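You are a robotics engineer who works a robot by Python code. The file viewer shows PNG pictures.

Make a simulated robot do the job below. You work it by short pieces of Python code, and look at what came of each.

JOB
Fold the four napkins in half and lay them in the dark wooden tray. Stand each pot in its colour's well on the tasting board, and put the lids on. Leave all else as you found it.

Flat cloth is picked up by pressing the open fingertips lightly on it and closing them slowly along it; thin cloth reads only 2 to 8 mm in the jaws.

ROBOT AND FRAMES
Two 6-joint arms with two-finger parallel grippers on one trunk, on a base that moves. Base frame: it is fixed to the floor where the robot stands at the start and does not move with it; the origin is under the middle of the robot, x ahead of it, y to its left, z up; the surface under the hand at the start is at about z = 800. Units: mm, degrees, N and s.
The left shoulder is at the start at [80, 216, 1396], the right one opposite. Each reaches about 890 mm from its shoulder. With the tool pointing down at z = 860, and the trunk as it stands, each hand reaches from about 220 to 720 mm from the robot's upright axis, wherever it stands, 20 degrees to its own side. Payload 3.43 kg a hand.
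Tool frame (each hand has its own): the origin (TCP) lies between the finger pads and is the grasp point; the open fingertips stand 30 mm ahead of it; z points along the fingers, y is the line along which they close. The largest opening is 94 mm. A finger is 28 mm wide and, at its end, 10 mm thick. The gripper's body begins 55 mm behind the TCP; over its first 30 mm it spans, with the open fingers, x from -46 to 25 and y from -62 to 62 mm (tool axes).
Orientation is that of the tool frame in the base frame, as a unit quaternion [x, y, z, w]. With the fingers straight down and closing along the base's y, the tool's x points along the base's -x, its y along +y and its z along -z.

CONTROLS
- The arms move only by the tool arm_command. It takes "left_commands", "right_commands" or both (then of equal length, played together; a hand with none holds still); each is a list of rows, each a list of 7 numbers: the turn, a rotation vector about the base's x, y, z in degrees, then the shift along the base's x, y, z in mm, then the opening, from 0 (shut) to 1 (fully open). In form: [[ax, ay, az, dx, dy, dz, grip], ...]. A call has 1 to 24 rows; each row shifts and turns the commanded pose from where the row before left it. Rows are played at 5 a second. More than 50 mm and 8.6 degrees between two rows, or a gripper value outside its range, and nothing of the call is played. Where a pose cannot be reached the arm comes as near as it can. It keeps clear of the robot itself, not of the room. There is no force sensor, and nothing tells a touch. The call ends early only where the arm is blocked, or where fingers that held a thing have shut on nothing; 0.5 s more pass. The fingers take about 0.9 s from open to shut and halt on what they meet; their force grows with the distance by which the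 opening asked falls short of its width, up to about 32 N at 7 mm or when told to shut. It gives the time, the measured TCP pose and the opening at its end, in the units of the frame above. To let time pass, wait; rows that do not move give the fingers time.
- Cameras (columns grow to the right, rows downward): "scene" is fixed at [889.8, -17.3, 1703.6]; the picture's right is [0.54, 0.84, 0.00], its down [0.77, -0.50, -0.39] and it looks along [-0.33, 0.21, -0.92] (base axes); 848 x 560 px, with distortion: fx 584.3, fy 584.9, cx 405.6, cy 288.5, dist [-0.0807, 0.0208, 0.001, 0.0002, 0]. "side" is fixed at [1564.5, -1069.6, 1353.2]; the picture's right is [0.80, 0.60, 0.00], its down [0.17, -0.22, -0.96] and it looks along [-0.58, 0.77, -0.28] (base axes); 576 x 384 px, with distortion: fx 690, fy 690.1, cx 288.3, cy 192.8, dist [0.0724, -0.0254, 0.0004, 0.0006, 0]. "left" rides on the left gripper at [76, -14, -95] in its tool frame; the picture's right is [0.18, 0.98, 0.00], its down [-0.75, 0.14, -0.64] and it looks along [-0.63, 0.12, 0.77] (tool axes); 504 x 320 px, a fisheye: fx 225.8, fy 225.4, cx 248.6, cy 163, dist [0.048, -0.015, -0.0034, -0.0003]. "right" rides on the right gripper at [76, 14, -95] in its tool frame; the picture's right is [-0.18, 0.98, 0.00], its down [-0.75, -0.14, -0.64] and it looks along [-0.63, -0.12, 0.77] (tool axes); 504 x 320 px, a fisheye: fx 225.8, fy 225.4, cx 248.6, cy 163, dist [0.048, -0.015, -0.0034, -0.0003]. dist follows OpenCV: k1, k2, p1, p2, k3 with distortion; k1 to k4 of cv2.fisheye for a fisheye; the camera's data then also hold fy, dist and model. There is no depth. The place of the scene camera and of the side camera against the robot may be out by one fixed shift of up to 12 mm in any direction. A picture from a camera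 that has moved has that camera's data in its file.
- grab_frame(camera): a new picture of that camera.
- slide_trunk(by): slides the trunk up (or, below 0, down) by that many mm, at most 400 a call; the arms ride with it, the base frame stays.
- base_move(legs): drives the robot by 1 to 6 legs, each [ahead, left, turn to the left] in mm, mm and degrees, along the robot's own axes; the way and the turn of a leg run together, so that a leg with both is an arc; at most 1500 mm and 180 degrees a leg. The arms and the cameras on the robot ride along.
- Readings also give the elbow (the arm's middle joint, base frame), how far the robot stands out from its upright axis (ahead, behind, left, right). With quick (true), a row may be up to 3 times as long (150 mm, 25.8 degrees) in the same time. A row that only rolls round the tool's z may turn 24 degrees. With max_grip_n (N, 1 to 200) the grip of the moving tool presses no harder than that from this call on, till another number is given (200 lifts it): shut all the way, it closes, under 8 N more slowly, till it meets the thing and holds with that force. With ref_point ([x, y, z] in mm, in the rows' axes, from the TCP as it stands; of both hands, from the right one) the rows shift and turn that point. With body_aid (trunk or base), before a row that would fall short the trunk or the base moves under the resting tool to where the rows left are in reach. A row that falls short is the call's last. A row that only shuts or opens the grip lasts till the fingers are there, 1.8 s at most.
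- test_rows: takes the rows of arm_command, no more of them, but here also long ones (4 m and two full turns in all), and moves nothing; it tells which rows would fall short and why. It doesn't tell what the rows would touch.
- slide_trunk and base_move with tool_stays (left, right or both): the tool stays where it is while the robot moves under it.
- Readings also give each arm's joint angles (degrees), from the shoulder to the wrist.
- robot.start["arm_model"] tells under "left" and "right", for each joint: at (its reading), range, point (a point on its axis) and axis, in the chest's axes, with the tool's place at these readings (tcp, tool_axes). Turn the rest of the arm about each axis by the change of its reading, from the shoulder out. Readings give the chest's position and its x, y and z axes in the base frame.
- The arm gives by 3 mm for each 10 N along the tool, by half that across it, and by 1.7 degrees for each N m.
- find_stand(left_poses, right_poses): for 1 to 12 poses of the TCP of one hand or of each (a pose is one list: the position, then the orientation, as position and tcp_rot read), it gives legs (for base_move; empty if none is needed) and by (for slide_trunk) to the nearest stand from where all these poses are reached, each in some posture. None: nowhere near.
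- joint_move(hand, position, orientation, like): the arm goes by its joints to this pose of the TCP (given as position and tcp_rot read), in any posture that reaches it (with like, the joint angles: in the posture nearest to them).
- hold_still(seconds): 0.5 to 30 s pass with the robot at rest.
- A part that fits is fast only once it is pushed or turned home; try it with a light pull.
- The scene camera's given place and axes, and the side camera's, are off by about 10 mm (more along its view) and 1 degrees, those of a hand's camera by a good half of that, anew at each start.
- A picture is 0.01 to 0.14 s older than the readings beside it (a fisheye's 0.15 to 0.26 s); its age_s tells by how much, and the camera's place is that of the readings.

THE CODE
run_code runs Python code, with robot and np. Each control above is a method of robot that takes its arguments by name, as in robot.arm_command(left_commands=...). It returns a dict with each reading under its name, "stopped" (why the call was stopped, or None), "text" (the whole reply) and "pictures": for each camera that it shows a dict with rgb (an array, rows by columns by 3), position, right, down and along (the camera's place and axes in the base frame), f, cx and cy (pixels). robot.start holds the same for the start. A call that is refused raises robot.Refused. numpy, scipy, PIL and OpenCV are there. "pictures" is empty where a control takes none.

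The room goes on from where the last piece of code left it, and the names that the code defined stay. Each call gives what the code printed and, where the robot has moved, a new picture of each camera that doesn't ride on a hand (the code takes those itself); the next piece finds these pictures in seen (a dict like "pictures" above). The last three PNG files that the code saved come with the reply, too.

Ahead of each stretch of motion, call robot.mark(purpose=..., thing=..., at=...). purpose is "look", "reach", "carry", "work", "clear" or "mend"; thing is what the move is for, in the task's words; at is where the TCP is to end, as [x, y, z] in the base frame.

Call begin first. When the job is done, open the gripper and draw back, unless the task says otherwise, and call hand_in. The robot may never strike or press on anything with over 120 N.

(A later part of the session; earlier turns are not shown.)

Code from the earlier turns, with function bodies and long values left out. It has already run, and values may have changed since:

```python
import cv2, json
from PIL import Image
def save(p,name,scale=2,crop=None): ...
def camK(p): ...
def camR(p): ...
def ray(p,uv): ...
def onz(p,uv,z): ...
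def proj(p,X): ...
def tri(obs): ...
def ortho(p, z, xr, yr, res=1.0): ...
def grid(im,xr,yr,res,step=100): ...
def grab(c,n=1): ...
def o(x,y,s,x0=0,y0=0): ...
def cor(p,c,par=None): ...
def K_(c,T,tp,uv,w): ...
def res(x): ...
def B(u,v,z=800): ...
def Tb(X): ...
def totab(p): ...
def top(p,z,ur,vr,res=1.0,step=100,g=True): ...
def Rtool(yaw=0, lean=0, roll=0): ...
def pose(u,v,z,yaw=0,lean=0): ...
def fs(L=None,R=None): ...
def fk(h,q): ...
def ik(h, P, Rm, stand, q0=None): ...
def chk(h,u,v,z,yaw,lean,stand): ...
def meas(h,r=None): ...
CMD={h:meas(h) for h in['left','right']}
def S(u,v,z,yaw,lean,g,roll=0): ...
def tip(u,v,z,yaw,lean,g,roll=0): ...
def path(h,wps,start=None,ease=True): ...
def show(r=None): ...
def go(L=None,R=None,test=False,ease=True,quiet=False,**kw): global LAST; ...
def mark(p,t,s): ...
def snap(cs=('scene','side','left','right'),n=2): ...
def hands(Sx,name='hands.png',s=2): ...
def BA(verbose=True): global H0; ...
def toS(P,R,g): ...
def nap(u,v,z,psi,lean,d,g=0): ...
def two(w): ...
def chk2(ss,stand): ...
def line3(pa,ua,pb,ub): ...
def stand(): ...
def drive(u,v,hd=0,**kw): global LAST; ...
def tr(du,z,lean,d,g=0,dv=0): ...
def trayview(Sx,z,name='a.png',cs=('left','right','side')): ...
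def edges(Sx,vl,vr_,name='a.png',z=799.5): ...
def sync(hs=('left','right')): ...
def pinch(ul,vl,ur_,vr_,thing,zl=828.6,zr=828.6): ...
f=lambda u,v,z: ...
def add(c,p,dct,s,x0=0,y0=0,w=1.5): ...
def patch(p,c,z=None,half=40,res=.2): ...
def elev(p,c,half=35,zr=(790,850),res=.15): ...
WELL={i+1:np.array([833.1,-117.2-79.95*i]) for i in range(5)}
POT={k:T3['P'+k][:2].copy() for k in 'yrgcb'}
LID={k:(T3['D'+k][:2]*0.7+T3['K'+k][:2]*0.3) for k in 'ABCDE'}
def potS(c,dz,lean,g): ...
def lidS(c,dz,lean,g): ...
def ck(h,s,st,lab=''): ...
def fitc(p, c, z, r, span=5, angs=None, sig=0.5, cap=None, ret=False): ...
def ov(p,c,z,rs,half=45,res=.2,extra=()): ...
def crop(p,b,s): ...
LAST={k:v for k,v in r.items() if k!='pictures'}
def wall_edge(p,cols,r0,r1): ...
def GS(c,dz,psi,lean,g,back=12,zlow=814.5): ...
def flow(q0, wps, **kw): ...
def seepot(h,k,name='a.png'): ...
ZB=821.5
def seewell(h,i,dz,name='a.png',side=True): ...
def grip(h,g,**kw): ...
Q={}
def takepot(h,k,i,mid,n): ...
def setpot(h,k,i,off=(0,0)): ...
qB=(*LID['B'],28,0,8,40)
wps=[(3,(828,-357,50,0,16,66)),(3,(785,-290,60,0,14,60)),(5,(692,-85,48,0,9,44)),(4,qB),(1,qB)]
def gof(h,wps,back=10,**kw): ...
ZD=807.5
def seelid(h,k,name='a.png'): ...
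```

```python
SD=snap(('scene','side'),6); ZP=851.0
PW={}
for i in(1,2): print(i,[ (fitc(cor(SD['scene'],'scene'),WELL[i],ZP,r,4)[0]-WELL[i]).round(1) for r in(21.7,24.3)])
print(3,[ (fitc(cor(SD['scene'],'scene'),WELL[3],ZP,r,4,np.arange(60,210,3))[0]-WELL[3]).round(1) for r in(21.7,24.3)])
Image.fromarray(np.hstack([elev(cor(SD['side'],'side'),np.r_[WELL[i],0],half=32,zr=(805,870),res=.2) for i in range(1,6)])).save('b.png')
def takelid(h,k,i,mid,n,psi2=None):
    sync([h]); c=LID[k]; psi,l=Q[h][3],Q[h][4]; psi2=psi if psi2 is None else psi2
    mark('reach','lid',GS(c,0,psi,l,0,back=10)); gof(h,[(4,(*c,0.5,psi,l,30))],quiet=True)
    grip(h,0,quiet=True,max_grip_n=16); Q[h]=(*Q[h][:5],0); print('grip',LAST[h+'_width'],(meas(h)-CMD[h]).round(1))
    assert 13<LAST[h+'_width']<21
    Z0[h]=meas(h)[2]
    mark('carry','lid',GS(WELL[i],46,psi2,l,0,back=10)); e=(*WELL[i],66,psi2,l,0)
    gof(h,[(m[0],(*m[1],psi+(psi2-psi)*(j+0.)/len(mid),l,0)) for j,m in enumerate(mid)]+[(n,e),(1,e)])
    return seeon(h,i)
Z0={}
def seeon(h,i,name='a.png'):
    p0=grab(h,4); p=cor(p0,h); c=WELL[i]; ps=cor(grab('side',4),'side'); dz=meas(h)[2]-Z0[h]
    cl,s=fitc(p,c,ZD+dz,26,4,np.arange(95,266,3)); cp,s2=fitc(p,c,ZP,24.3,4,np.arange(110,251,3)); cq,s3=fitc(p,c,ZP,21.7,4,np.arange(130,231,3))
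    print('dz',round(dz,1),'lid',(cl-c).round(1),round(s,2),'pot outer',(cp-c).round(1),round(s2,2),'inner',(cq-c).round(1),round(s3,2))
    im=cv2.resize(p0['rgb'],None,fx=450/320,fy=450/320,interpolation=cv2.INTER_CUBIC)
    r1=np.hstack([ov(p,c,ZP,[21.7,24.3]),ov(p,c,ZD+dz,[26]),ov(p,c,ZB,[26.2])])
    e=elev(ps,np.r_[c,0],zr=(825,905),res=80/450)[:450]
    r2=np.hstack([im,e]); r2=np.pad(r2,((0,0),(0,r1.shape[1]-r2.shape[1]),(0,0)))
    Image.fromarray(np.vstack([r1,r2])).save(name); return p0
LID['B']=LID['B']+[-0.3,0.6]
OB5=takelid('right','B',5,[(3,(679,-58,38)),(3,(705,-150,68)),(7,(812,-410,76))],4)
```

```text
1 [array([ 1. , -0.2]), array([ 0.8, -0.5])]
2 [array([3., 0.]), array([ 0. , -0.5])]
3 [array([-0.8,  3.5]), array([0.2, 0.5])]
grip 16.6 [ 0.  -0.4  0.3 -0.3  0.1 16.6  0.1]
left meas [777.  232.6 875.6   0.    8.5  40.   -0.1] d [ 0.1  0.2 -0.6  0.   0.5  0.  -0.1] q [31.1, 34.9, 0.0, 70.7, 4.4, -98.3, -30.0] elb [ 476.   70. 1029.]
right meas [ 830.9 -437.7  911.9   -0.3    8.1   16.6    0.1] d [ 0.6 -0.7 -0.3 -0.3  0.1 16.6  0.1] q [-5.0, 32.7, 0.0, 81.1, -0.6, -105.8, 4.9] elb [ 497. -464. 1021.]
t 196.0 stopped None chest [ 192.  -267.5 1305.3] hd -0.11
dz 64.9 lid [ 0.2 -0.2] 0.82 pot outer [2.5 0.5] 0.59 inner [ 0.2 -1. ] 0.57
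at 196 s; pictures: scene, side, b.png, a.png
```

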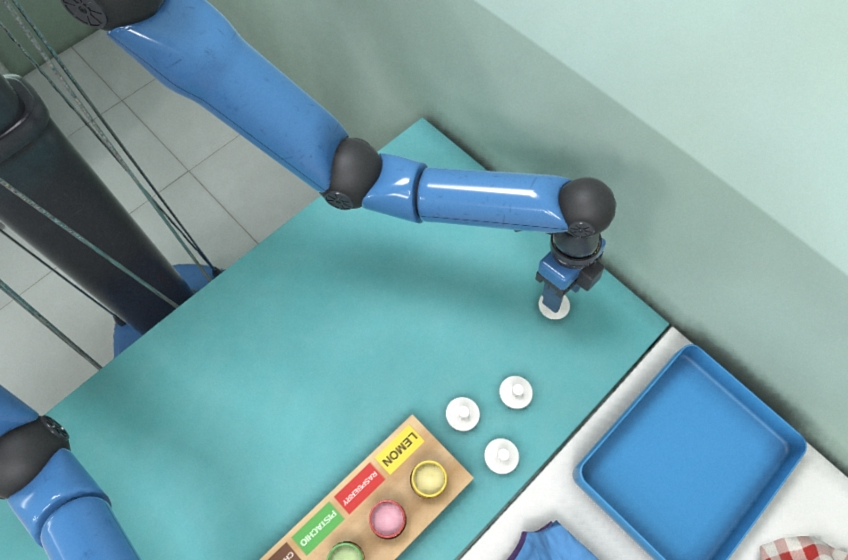

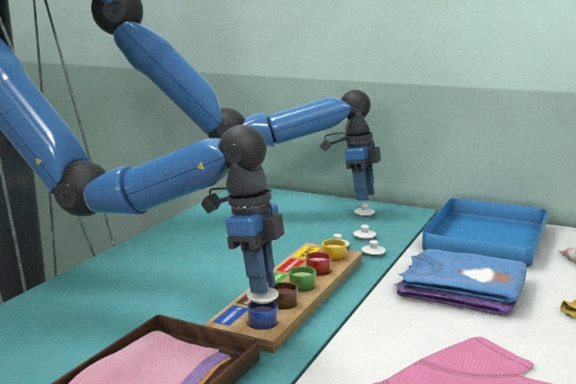

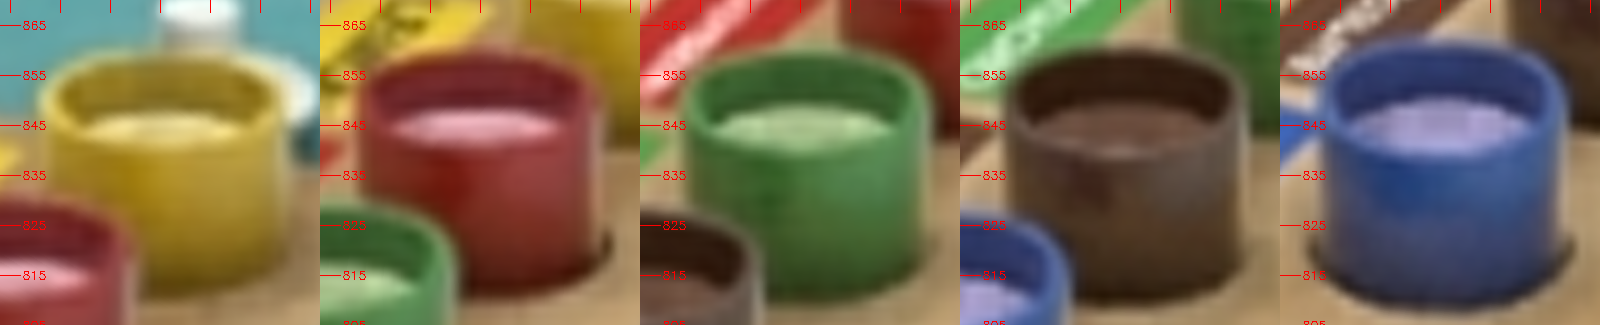

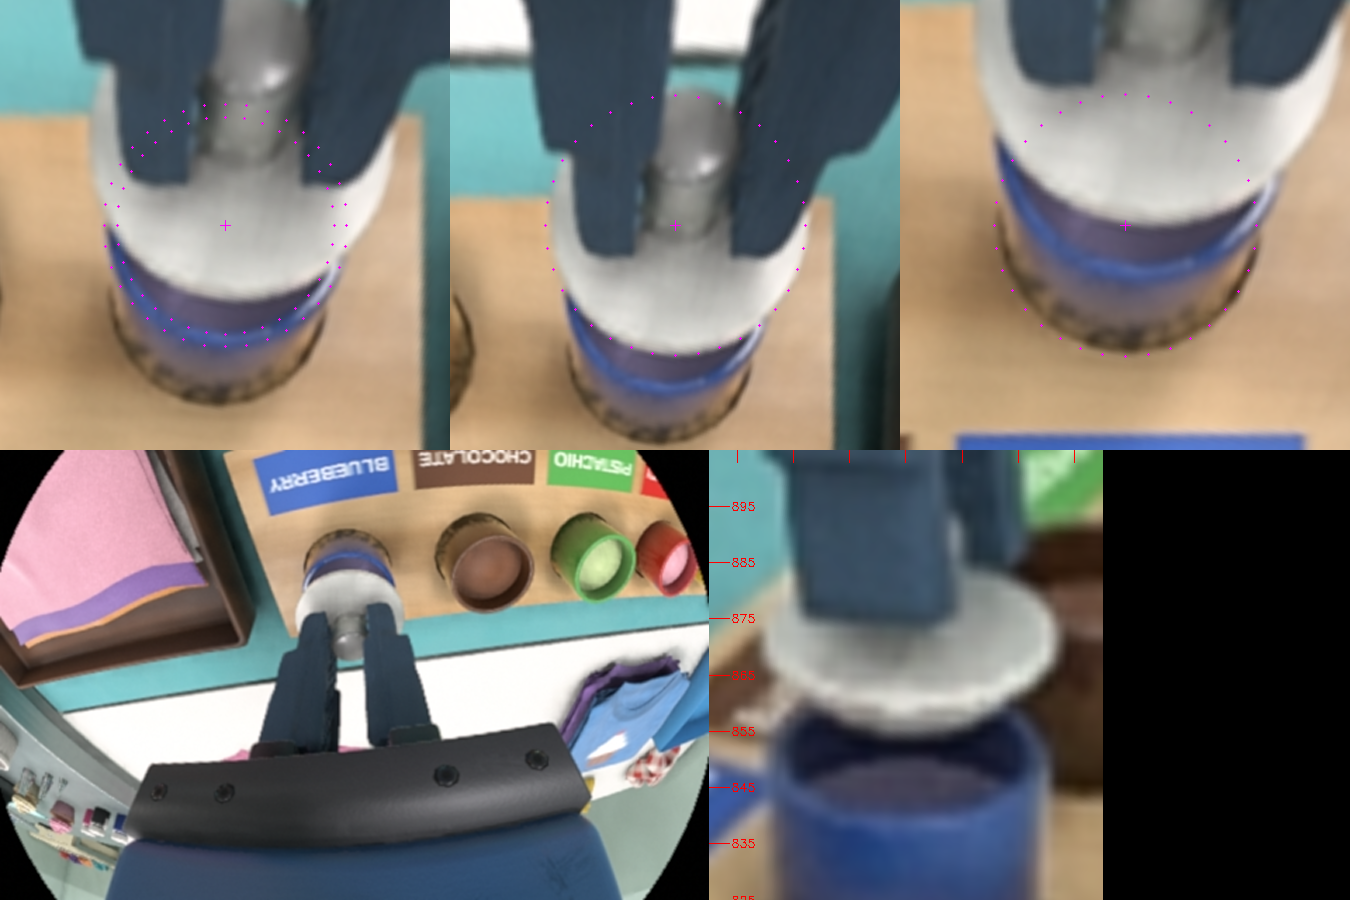

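```python
def lowerlid(h,i,off=(0,0),dz=44.0):
    c=WELL[i]+off; psi,l=Q[h][3],Q[h][4]
    gof(h,[(5,(*c,dz,psi,l,0))],quiet=True); e=meas(h)-CMD[h]; d_=meas(h)[2]-Z0[h]; print('lid down',e.round(1),'dz',round(d_,1),LAST[h+'_width']); return d_
lowerlid('right',5,(0,0.1))
OB5=seeon('right',5)
```

```text
lid down [ 0.  -0.1  1.7 -0.3  0.1 16.6  0.2] dz 44.9 16.6
dz 44.9 lid [0.  0.5] 0.79 pot outer [-1.5  0.2] 0.87 inner [-4.   0.2] 0.88
at 197 s; pictures: scene, side, a.png
```

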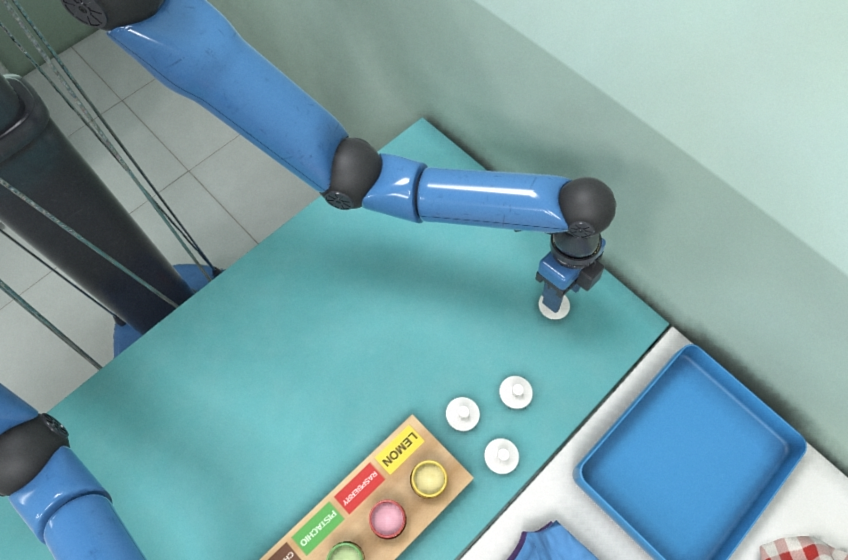

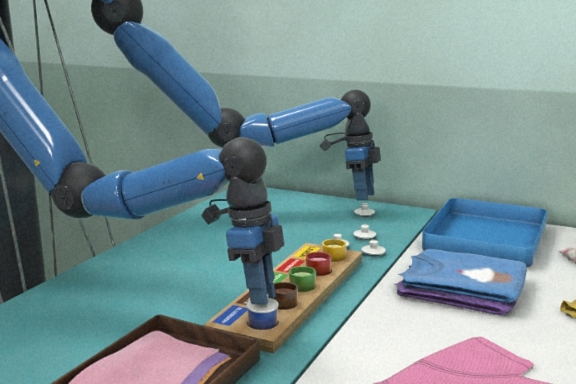

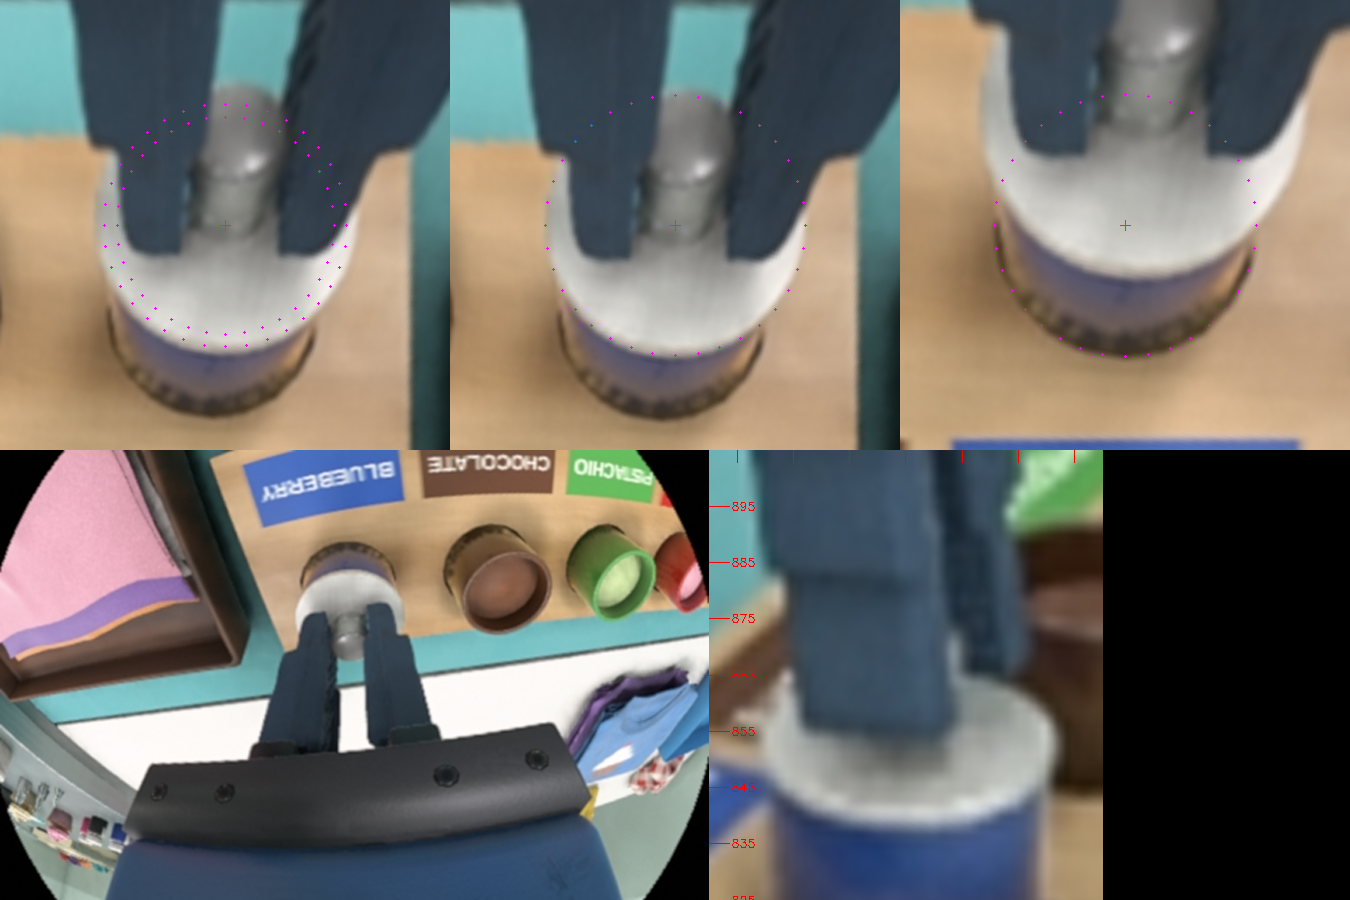

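```python
def letgo(h,i):
    mark('clear','lid',GS(WELL[i],80,0,8,0,back=10)); grip(h,38,quiet=True); Q[h]=(*Q[h][:5],38); assert LAST[h+'_width']>33
letgo('right',5)
qp=(620,-570,85,0,22,94)
mark('clear','lid',GS(qp[:2],*qp[2:],back=10))
gof('right',[(3,(829,-438,74,0,9,42)),(3,(770,-475,88,0,14,70)),(6,qp)])
LID['A']=LID['A']+[0.8,-1.0]
OA4=takelid('left','A',4,[(3,(782,218,36)),(3,(790,120,66)),(11,(828,-320,76))],4)
```

```text
left meas [776.9 232.7 875.6   0.    8.5  40.   -0.1] d [ 0.   0.4 -0.6  0.   0.5  0.  -0.1] q [31.1, 34.9, 0.0, 70.7, 4.4, -98.3, -30.0] elb [ 476.   70. 1029.]
right meas [ 612.9 -570.3  933.1    0.1   22.1   93.8   -0.2] d [ 0.4 -0.3  0.5  0.1  0.1 -0.2 -0.2] q [18.1, -3.4, 0.0, 134.7, 7.1, -110.0, -14.6] elb [ 286. -488.  941.]
t 201.0 stopped None chest [ 191.9 -267.5 1305.3] hd -0.11
grip 16.6 [ 0.  -0.1  0.7  0.2  0.2 16.6  0.1]
left meas [ 830.  -357.5  912.9    0.2    8.2   16.6    0.1] d [-0.4 -0.4  0.7  0.2  0.2 16.6  0.1] q [-29.9, 47.5, 0.0, 54.3, -4.2, -94.7, 29.5] elb [ 525. -198. 1088.]
right meas [ 613.  -570.5  932.8    0.1   22.    93.8   -0.2] d [ 0.5 -0.5  0.2  0.1  0.  -0.2 -0.2] q [18.0, -3.4, 0.0, 134.7, 7.0, -110.0, -14.6] elb [ 286. -488.  941.]
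t 208.3 stopped None chest [ 191.8 -267.7 1305.3] hd -0.11
dz 65.5 lid [-1.2 -0.2] 0.84 pot outer [ 2.  -0.2] 0.6 inner [3.5 2. ] 0.95
at 208 s; pictures: scene, side, a.png
```

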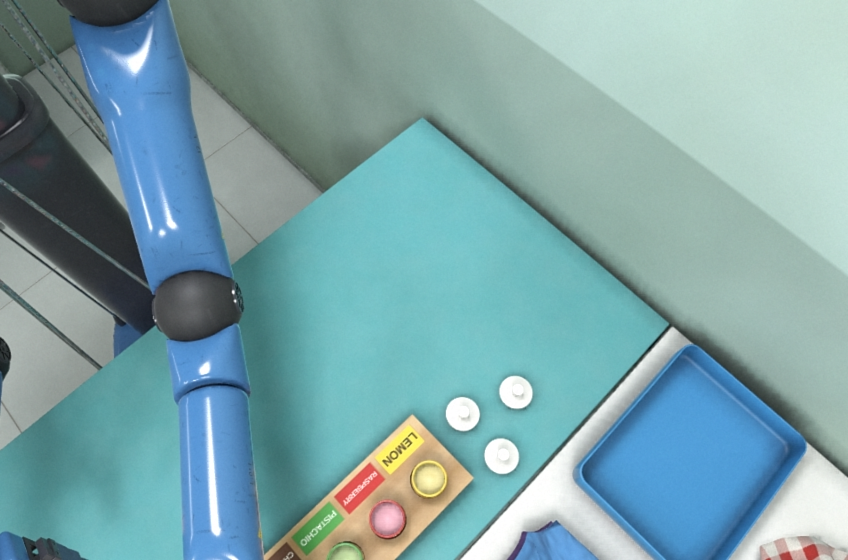

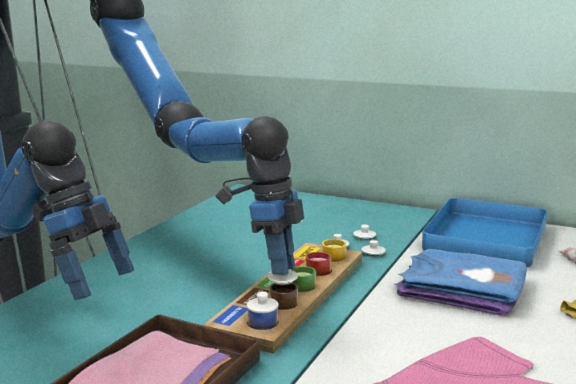

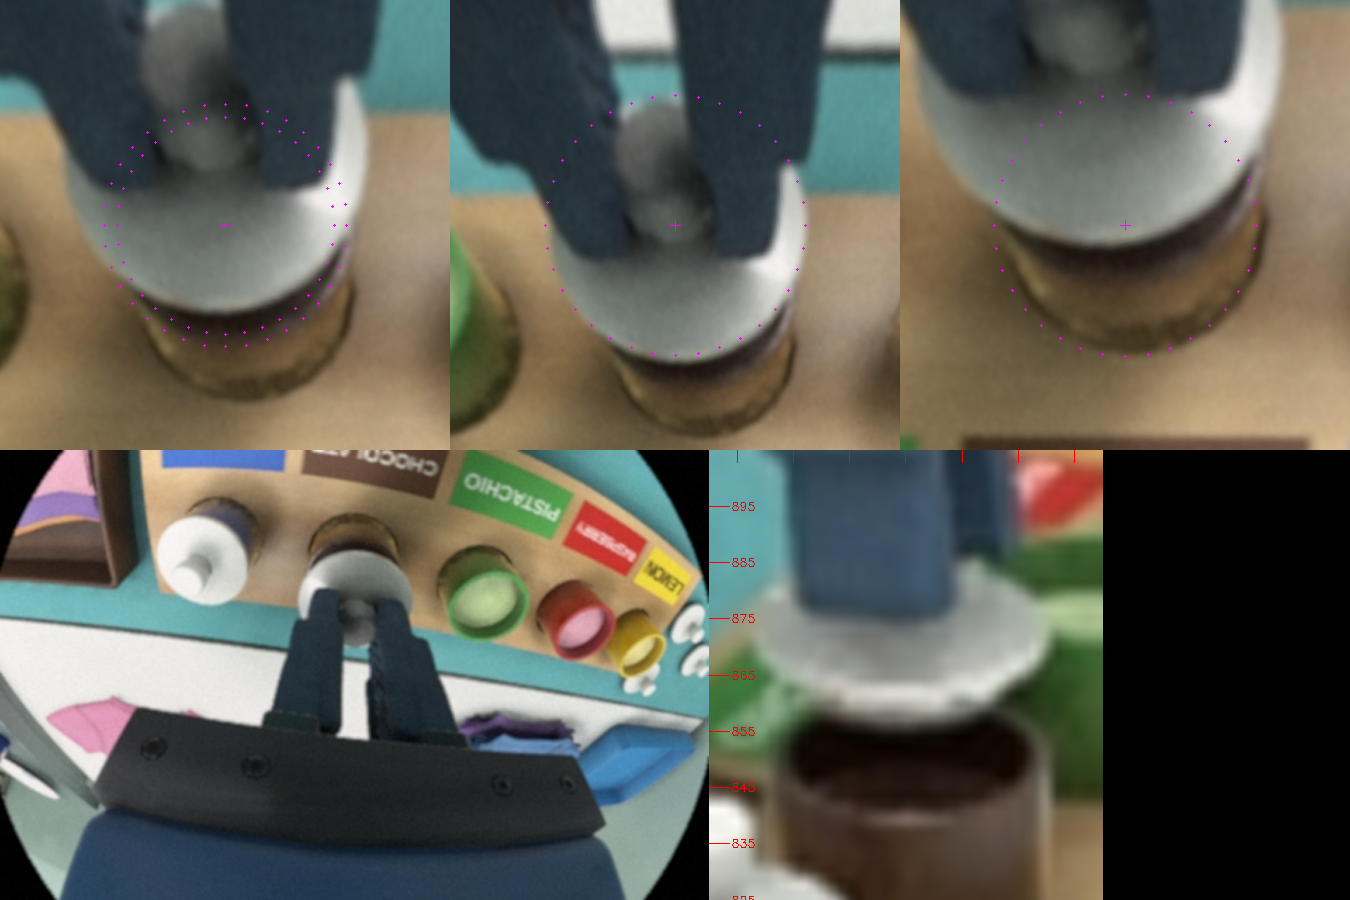

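```python
def lowerlid(h,i,off=(0,0),dz=44.0):
    c=WELL[i]+off; psi,l=Q[h][3],Q[h][4]
    gof(h,[(2,(*c,57,psi,l,0)),(3,(*c,dz,psi,l,0))],quiet=True); e=meas(h)-CMD[h]; d_=meas(h)[2]-Z0[h]; print('lid down',e.round(1),'dz',round(d_,1),LAST[h+'_width']); return d_
dzl=lowerlid('left',4,(1.9,-1.2))
OA4=seeon('left',4,'b.png')
assert dzl<46
letgo('left',4)
qC=(*LID['C'],28,0,8,40)
mark('reach','lid',GS(LID['C'],0,0,8,0,back=10))
gof('left',[(3,(834,-355,72,0,8,40)),(3,(834,-270,74,0,8,40)),(7,(835,40,46,0,8,40)),(4,qC),(1,qC)])
LC0=seelid('left','C')
```

```text
lid down [ 0.  -0.1  2.1  0.2  0.3 16.6 -0. ] dz 44.9 16.6
dz 44.9 lid [ 1.5 -1.5] 0.79 pot outer [ 0.  -1.5] 0.88 inner [-3.  -1.5] 0.89
left meas [831.9  75.7 874.3   0.2   8.3  40.6  -0. ] d [ 0.  -0.2  0.1  0.2  0.3  0.6 -0. ] q [13.7, 33.4, 0.0, 73.1, 2.0, -98.3, -13.1] elb [ 496.    2. 1023.]
right meas [ 612.9 -570.3  932.9    0.1   22.    93.8   -0.2] d [ 0.4 -0.3  0.3  0.1  0.  -0.2 -0.2] q [18.0, -3.4, 0.0, 134.7, 7.0, -110.0, -14.6] elb [ 286. -488.  941.]
t 214.1 stopped None chest [ 191.7 -267.5 1305.3] hd -0.11
C disc [835.9  76.9] [1.2 1. ] 0.85
at 214 s; pictures: scene, side, b.png, a.png
```

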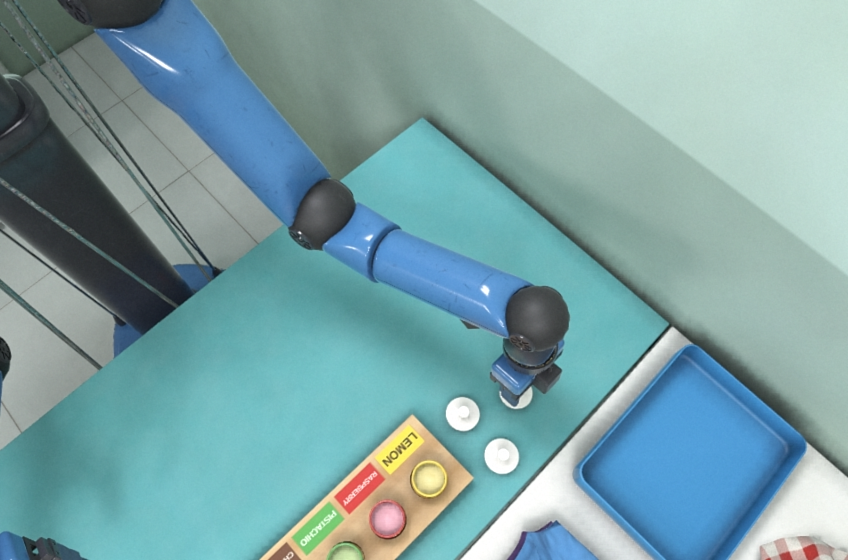

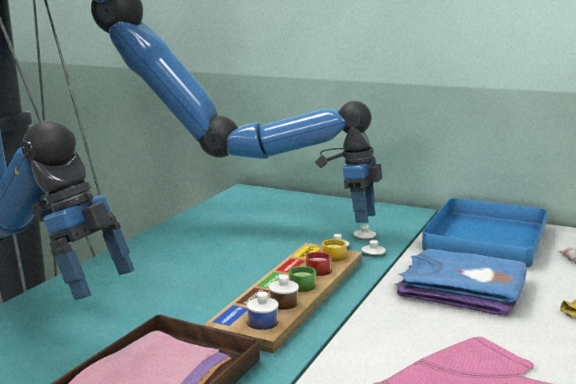

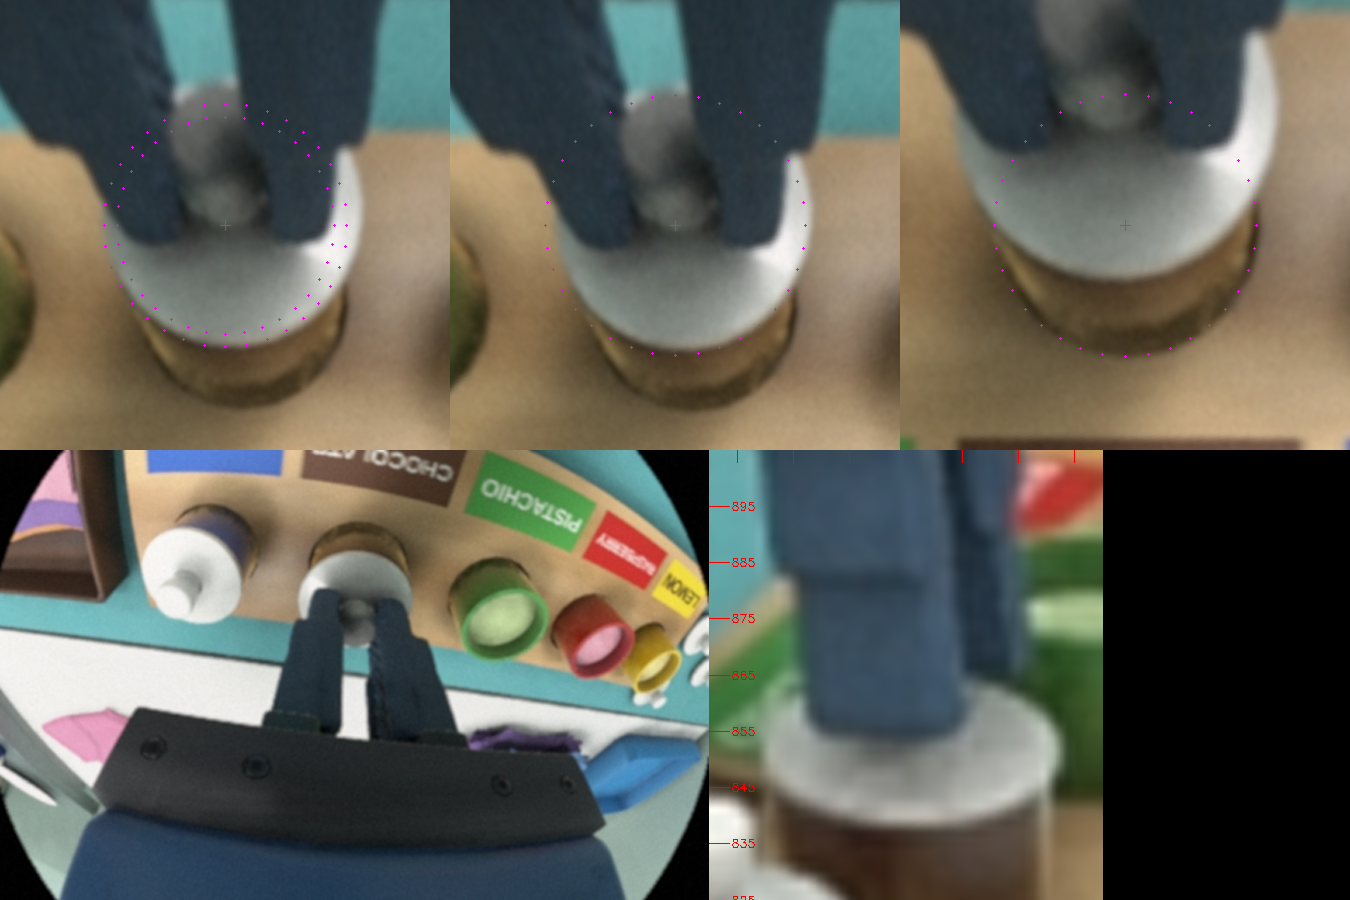

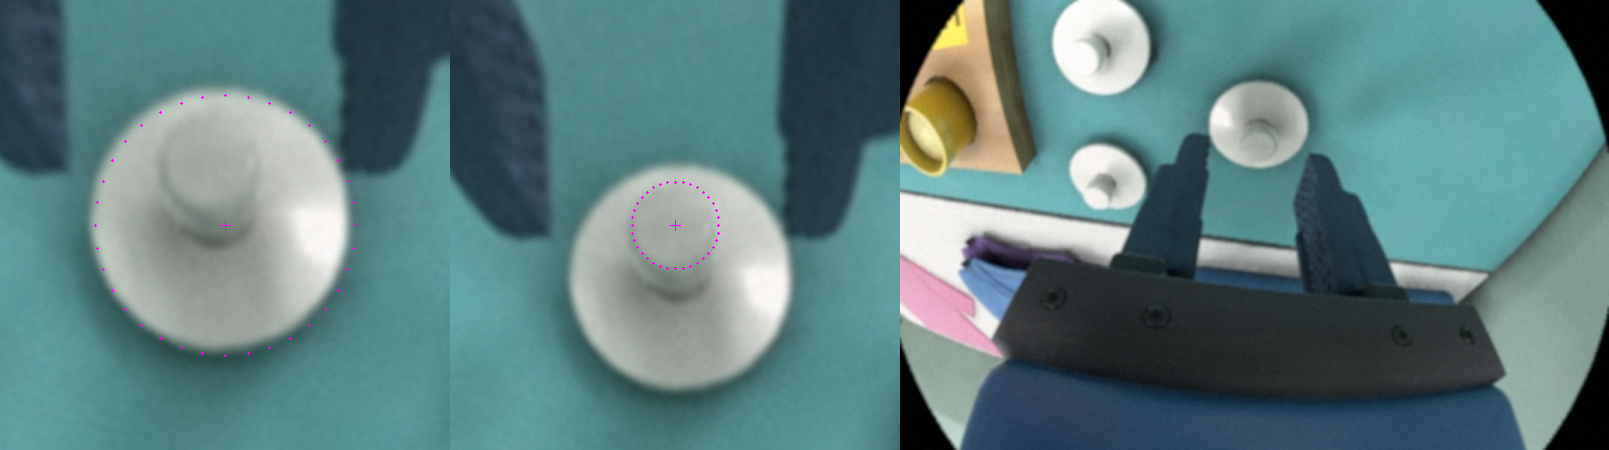

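```python
LID['C']=LID['C']+[0.3,0.6]
OC3=takelid('left','C',3,[(3,(835,66,38)),(3,(835,-30,68)),(5,(833.5,-245,75))],4)
```

```text
grip 16.6 [-0.5 -0.  -0.1  0.2  0.2 16.6 -0. ]
left meas [ 830.1 -277.   912.4    0.2    8.2   16.6   -0. ] d [-0.2  0.1  0.2  0.2  0.2 16.6 -0. ] q [-22.9, 40.0, 0.0, 68.1, -3.2, -100.6, 22.3] elb [ 512. -154. 1052.]
right meas [ 612.9 -570.4  932.8    0.1   22.    93.8   -0.2] d [ 0.4 -0.4  0.2  0.1  0.  -0.2 -0.2] q [18.0, -3.4, 0.0, 134.7, 7.0, -110.0, -14.6] elb [ 286. -488.  941.]
t 220.9 stopped None chest [ 191.8 -267.6 1305.3] hd -0.11
dz 65.8 lid [-0.5  0. ] 0.77 pot outer [ 3.8 -0.5] 0.48 inner [4.  2.2] 0.74
at 221 s; pictures: scene, side, a.png
```

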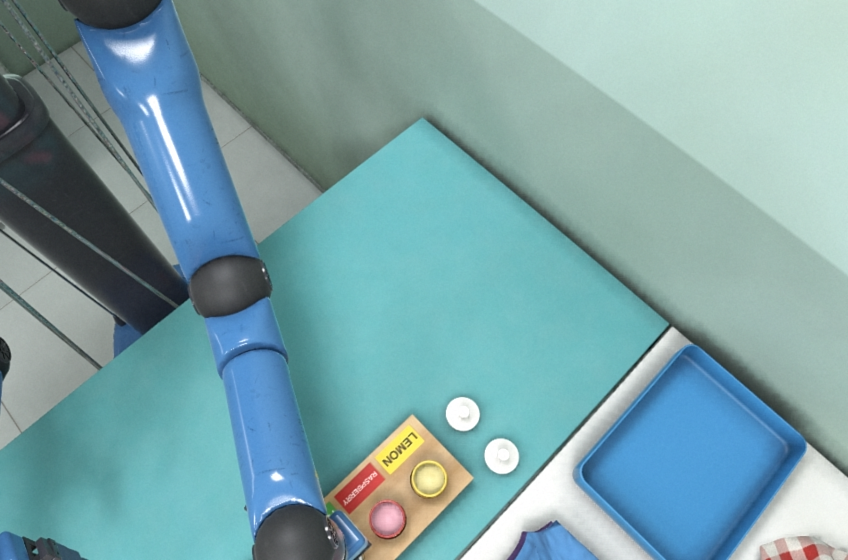

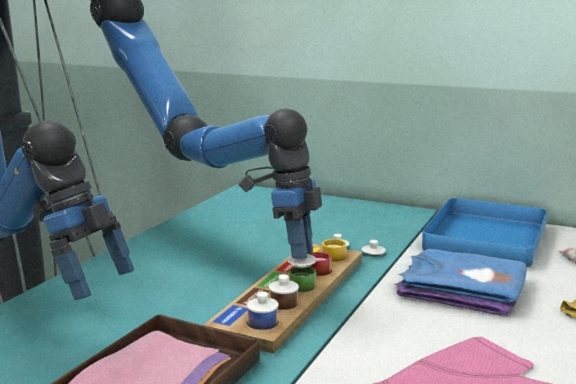

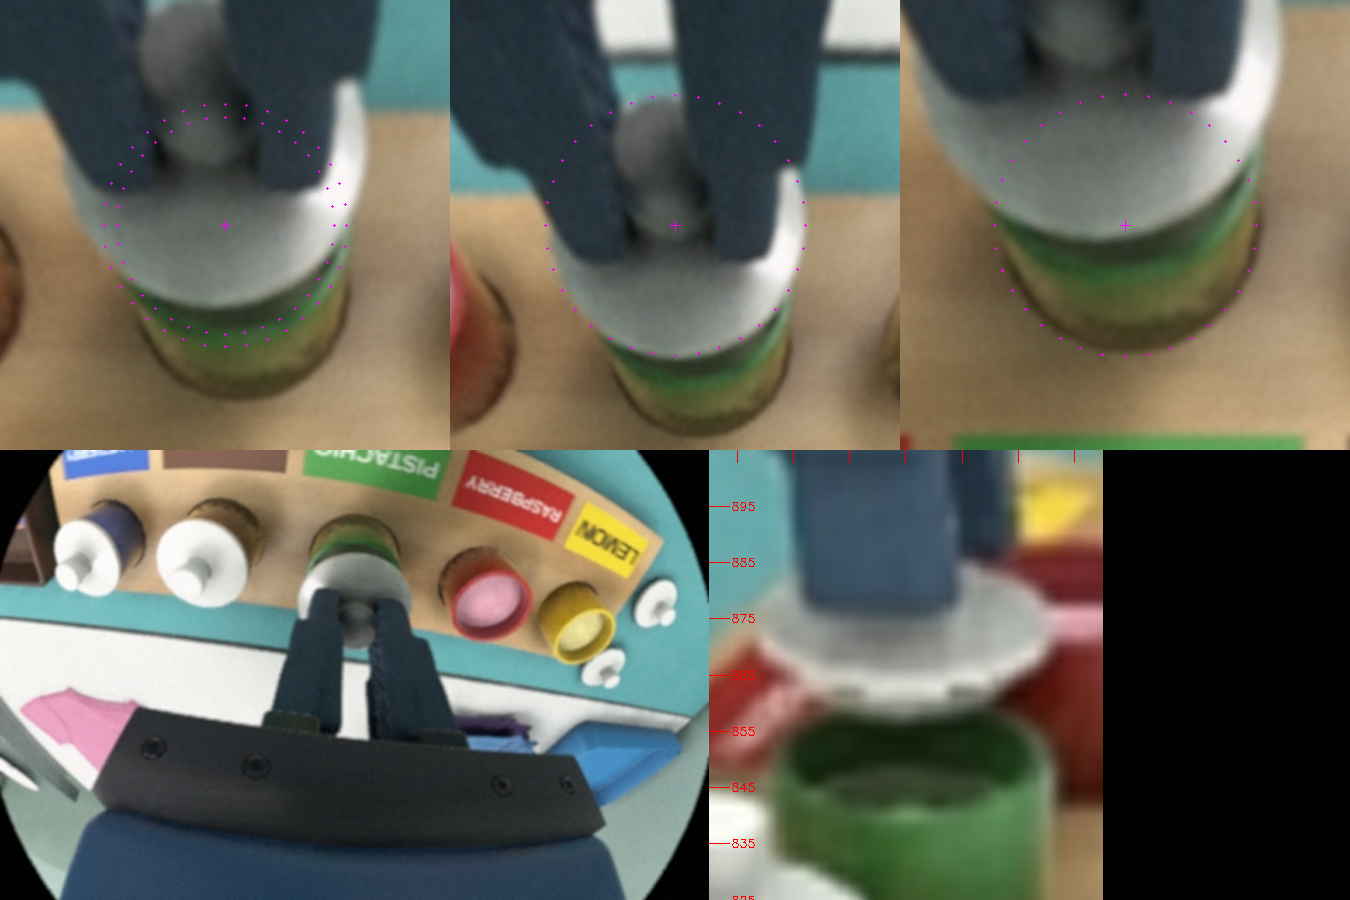

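```python
dzl=lowerlid('left',3,(1.5,-0.5),44.3)
assert dzl<46
letgo('left',3)
qE=(*LID['E'],28,0,8,40)
mark('reach','lid',GS(LID['E'],0,0,8,0,back=10))
gof('left',[(3,(835,-275,72,0,8,40)),(3,(848,-195,72,0,8,40)),(4,(880,-40,48,0,8,40)),(4,qE),(1,qE)])
LE0=seelid('left','E')
```

```text
lid down [-0.4  0.3  1.   0.2  0.1 16.6 -0. ] dz 44.9 16.6
left meas [882.3 -11.2 874.6   0.2   8.2  40.6  -0. ] d [-0.1  0.7  0.4  0.2  0.2  0.6 -0. ] q [4.1, 40.5, 0.0, 60.4, 0.6, -92.7, -3.9] elb [ 535.  -33. 1054.]
right meas [ 612.9 -570.4  932.9    0.1   22.    93.8   -0.2] d [ 0.4 -0.4  0.3  0.1  0.  -0.2 -0.2] q [18.0, -3.4, 0.0, 134.7, 7.0, -110.0, -14.6] elb [ 286. -488.  941.]
t 226.3 stopped None chest [ 191.7 -267.6 1305.3] hd -0.11
E disc [886.3 -11.7] [1.  0.2] 0.85
at 226 s; pictures: scene, side, a.png
```

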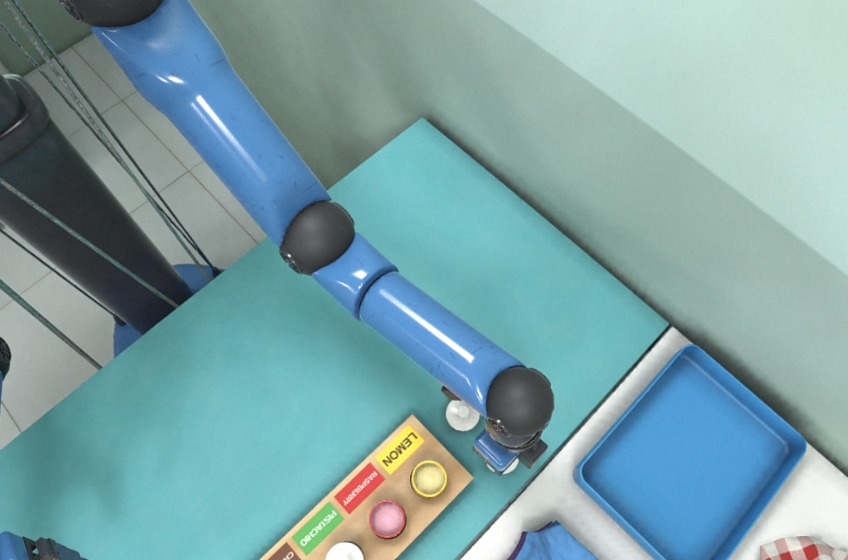

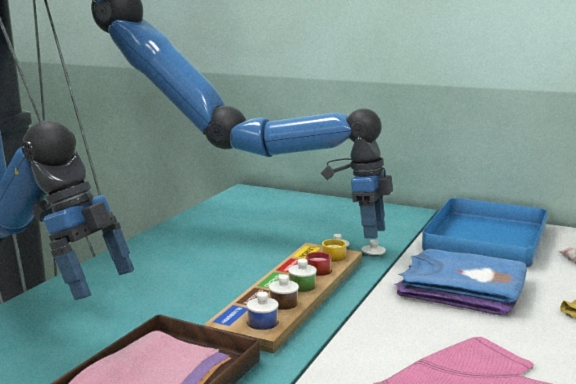

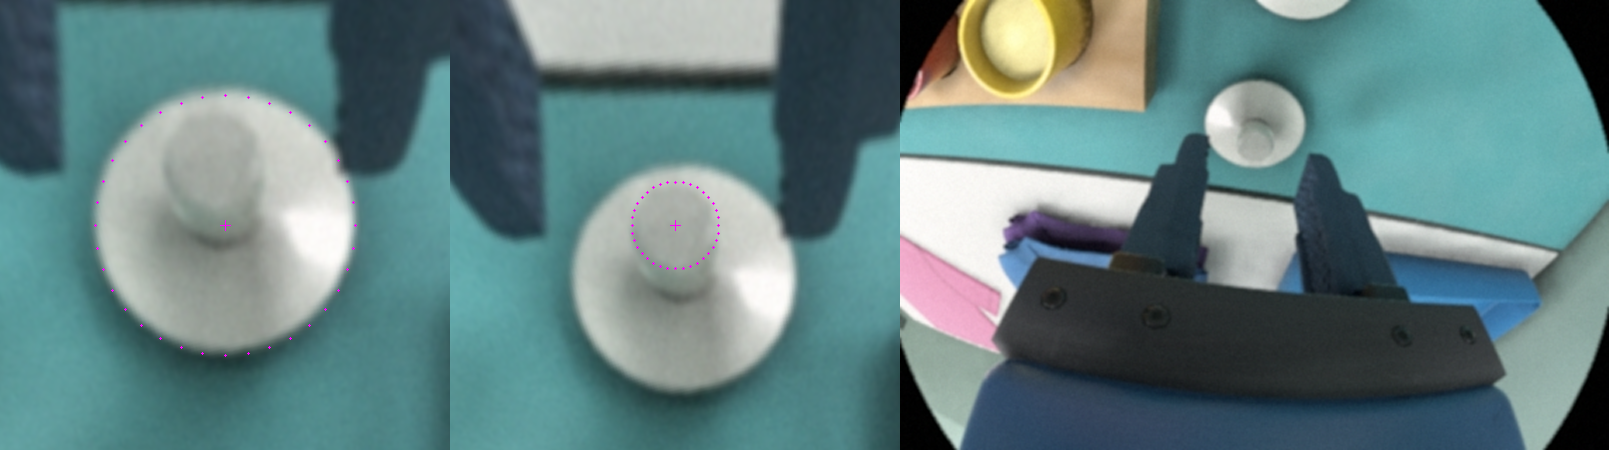

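```python
OE2=takelid('left','E',2,[(3,(884,-15,42)),(2,(874,-58,69)),(4,(840,-175,75))],3)
```

```text
grip 16.6 [-0.3 -0.7  0.3  0.2 -0.  16.6  0. ]
left meas [ 830.2 -197.9  911.8    0.2    8.    16.6    0. ] d [-0.1 -0.8 -0.4  0.2 -0.  16.6  0. ] q [-15.3, 35.5, 0.0, 76.2, -2.2, -104.0, 14.8] elb [ 504. -115. 1032.]
right meas [ 612.9 -570.3  932.9    0.1   22.    93.8   -0.2] d [ 0.4 -0.3  0.3  0.1  0.  -0.2 -0.2] q [18.0, -3.4, 0.0, 134.7, 7.0, -110.0, -14.6] elb [ 286. -488.  941.]
t 231.7 stopped None chest [ 191.8 -267.5 1305.3] hd -0.11
dz 64.8 lid [ 0.2 -0.8] 0.81 pot outer [1.  0.8] 0.5 inner [4.  1.8] 0.64
at 232 s; pictures: scene, side, a.png
```

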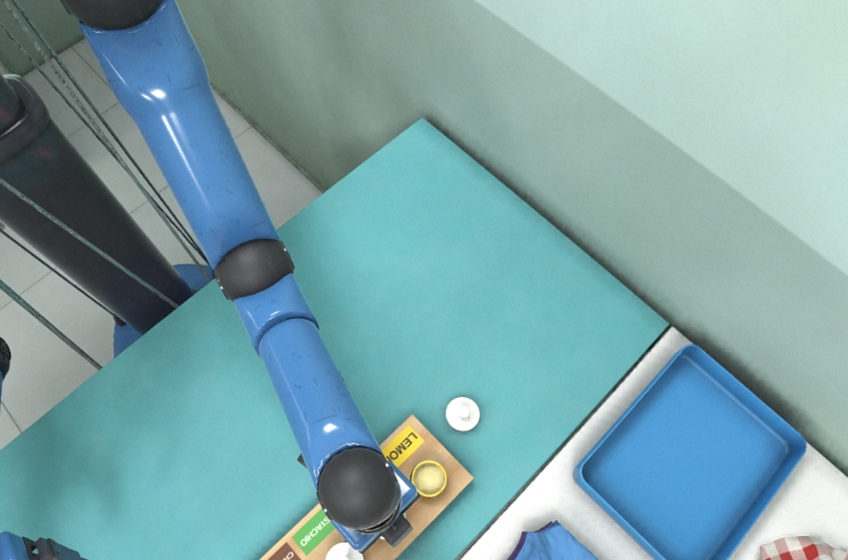

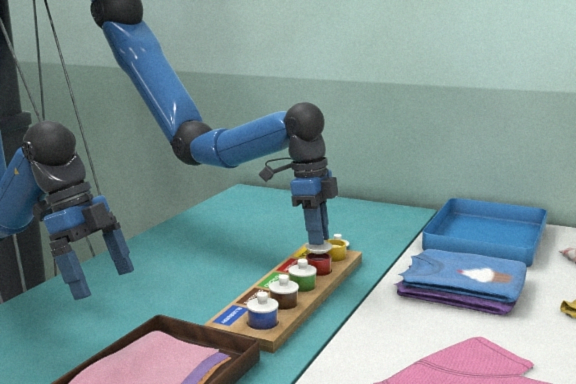

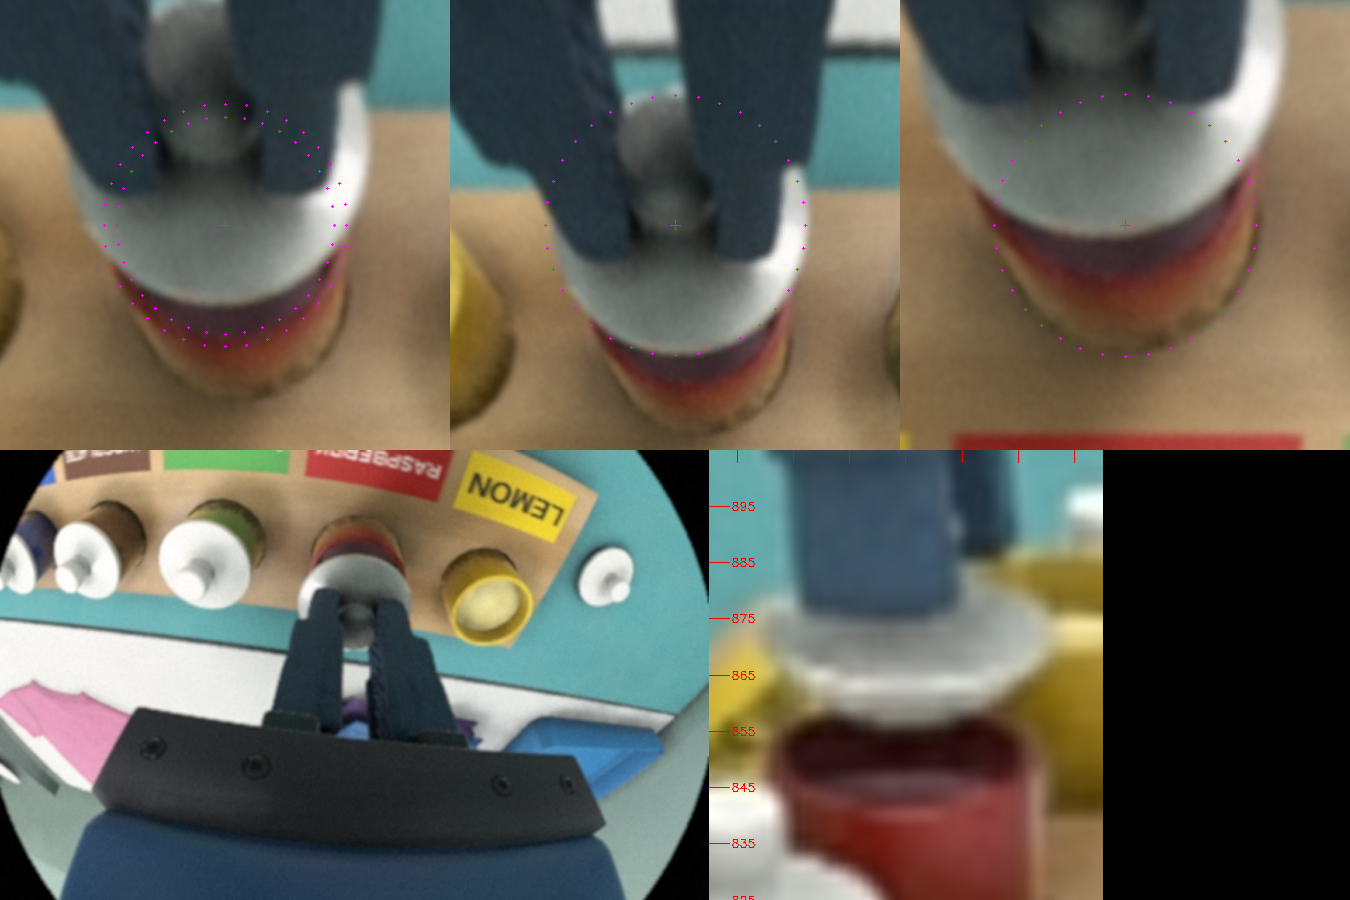

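```python
dzl=lowerlid('left',2,(-0.2,0.4),44.5)
assert dzl<46
letgo('left',2)
qD=(*LID['D'],28,0,8,40)
mark('reach','lid',GS(LID['D'],0,0,8,0,back=10))
gof('left',[(3,(832,-195,72,0,8,40)),(3,(820,-120,68,0,8,40)),(3,(803,-25,46,0,8,40)),(3,qD),(1,qD)])
LD0=seelid('left','D')
```

```text
lid down [ 0.6 -0.8  1.2  0.2 -0.  16.6  0. ] dz 44.9 16.6
left meas [798.2  -9.7 874.4   0.2   8.1  40.6  -0. ] d [ 0.6 -0.9  0.2  0.2  0.1  0.6 -0. ] q [5.0, 25.6, 0.0, 86.0, 0.7, -103.6, -4.6] elb [461. -36. 995.]
right meas [ 612.7 -570.3  932.9    0.1   22.    93.8   -0.2] d [ 0.2 -0.3  0.3  0.1  0.  -0.2 -0.2] q [18.0, -3.4, 0.0, 134.7, 7.0, -110.1, -14.6] elb [ 285. -488.  941.]
t 236.5 stopped None chest [ 191.8 -267.4 1305.3] hd -0.11
D disc [800.4  -7.8] [0. 1.] 0.85
at 237 s; pictures: scene, side, a.png
```

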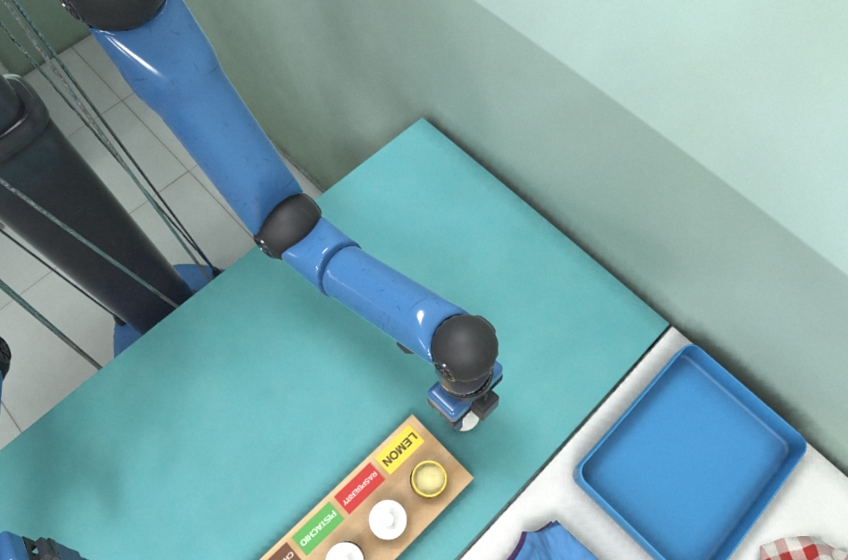

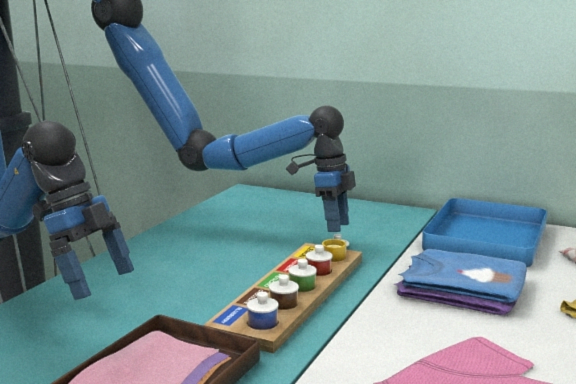

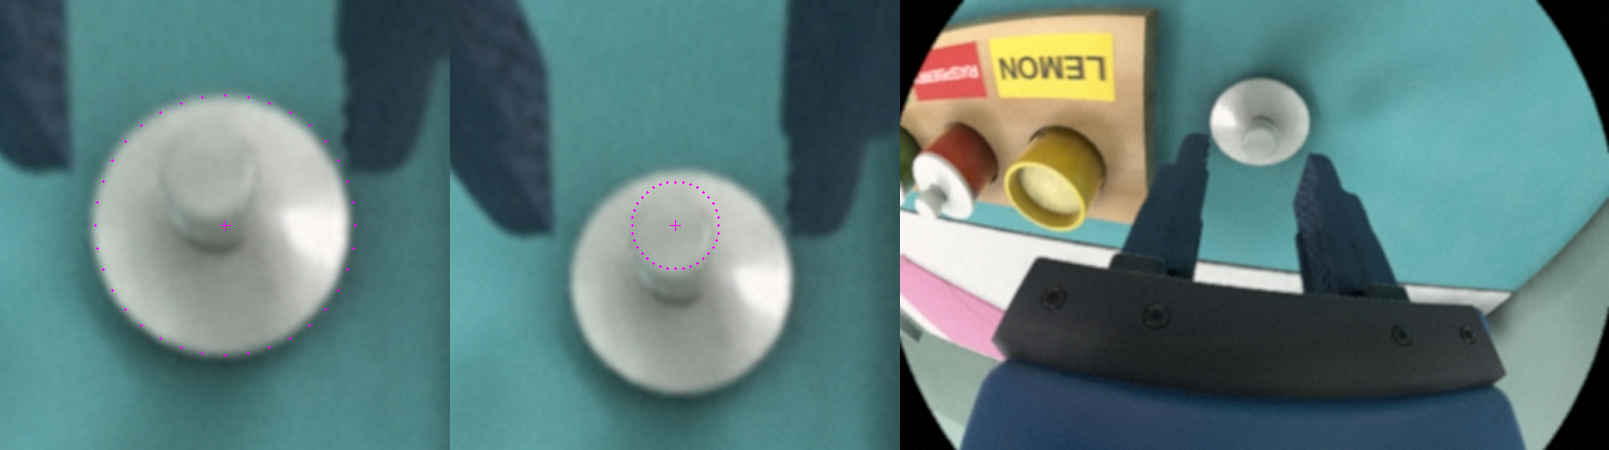

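```python
LID['D']=LID['D']+[-0.4,0.6]
OD1=takelid('left','D',1,[(3,(801,-12,42)),(2,(810,-48,68)),(2,(827,-100,73))],3)
```

```text
grip 16.6 [-0.4  0.1 -0.6  0.2 -0.  16.6  0. ]
left meas [ 829.4 -117.   911.6    0.     8.1   16.6   -0.1] d [-0.9  0.2 -0.6  0.   0.1 16.6 -0.1] q [-6.8, 32.7, 0.0, 81.2, -0.8, -105.8, 6.7] elb [ 497.  -79. 1020.]
right meas [ 612.7 -570.4  932.9    0.1   22.    93.8   -0.2] d [ 0.2 -0.4  0.3  0.1  0.  -0.2 -0.2] q [18.0, -3.4, 0.0, 134.7, 7.0, -110.1, -14.6] elb [ 285. -488.  941.]
t 241.4 stopped None chest [ 191.7 -267.5 1305.3] hd -0.11
dz 65.5 lid [-0.2  0. ] 0.75 pot outer [ 3.5 -0.8] 0.57 inner [4.  2.5] 0.62
at 241 s; pictures: scene, side, a.png
```

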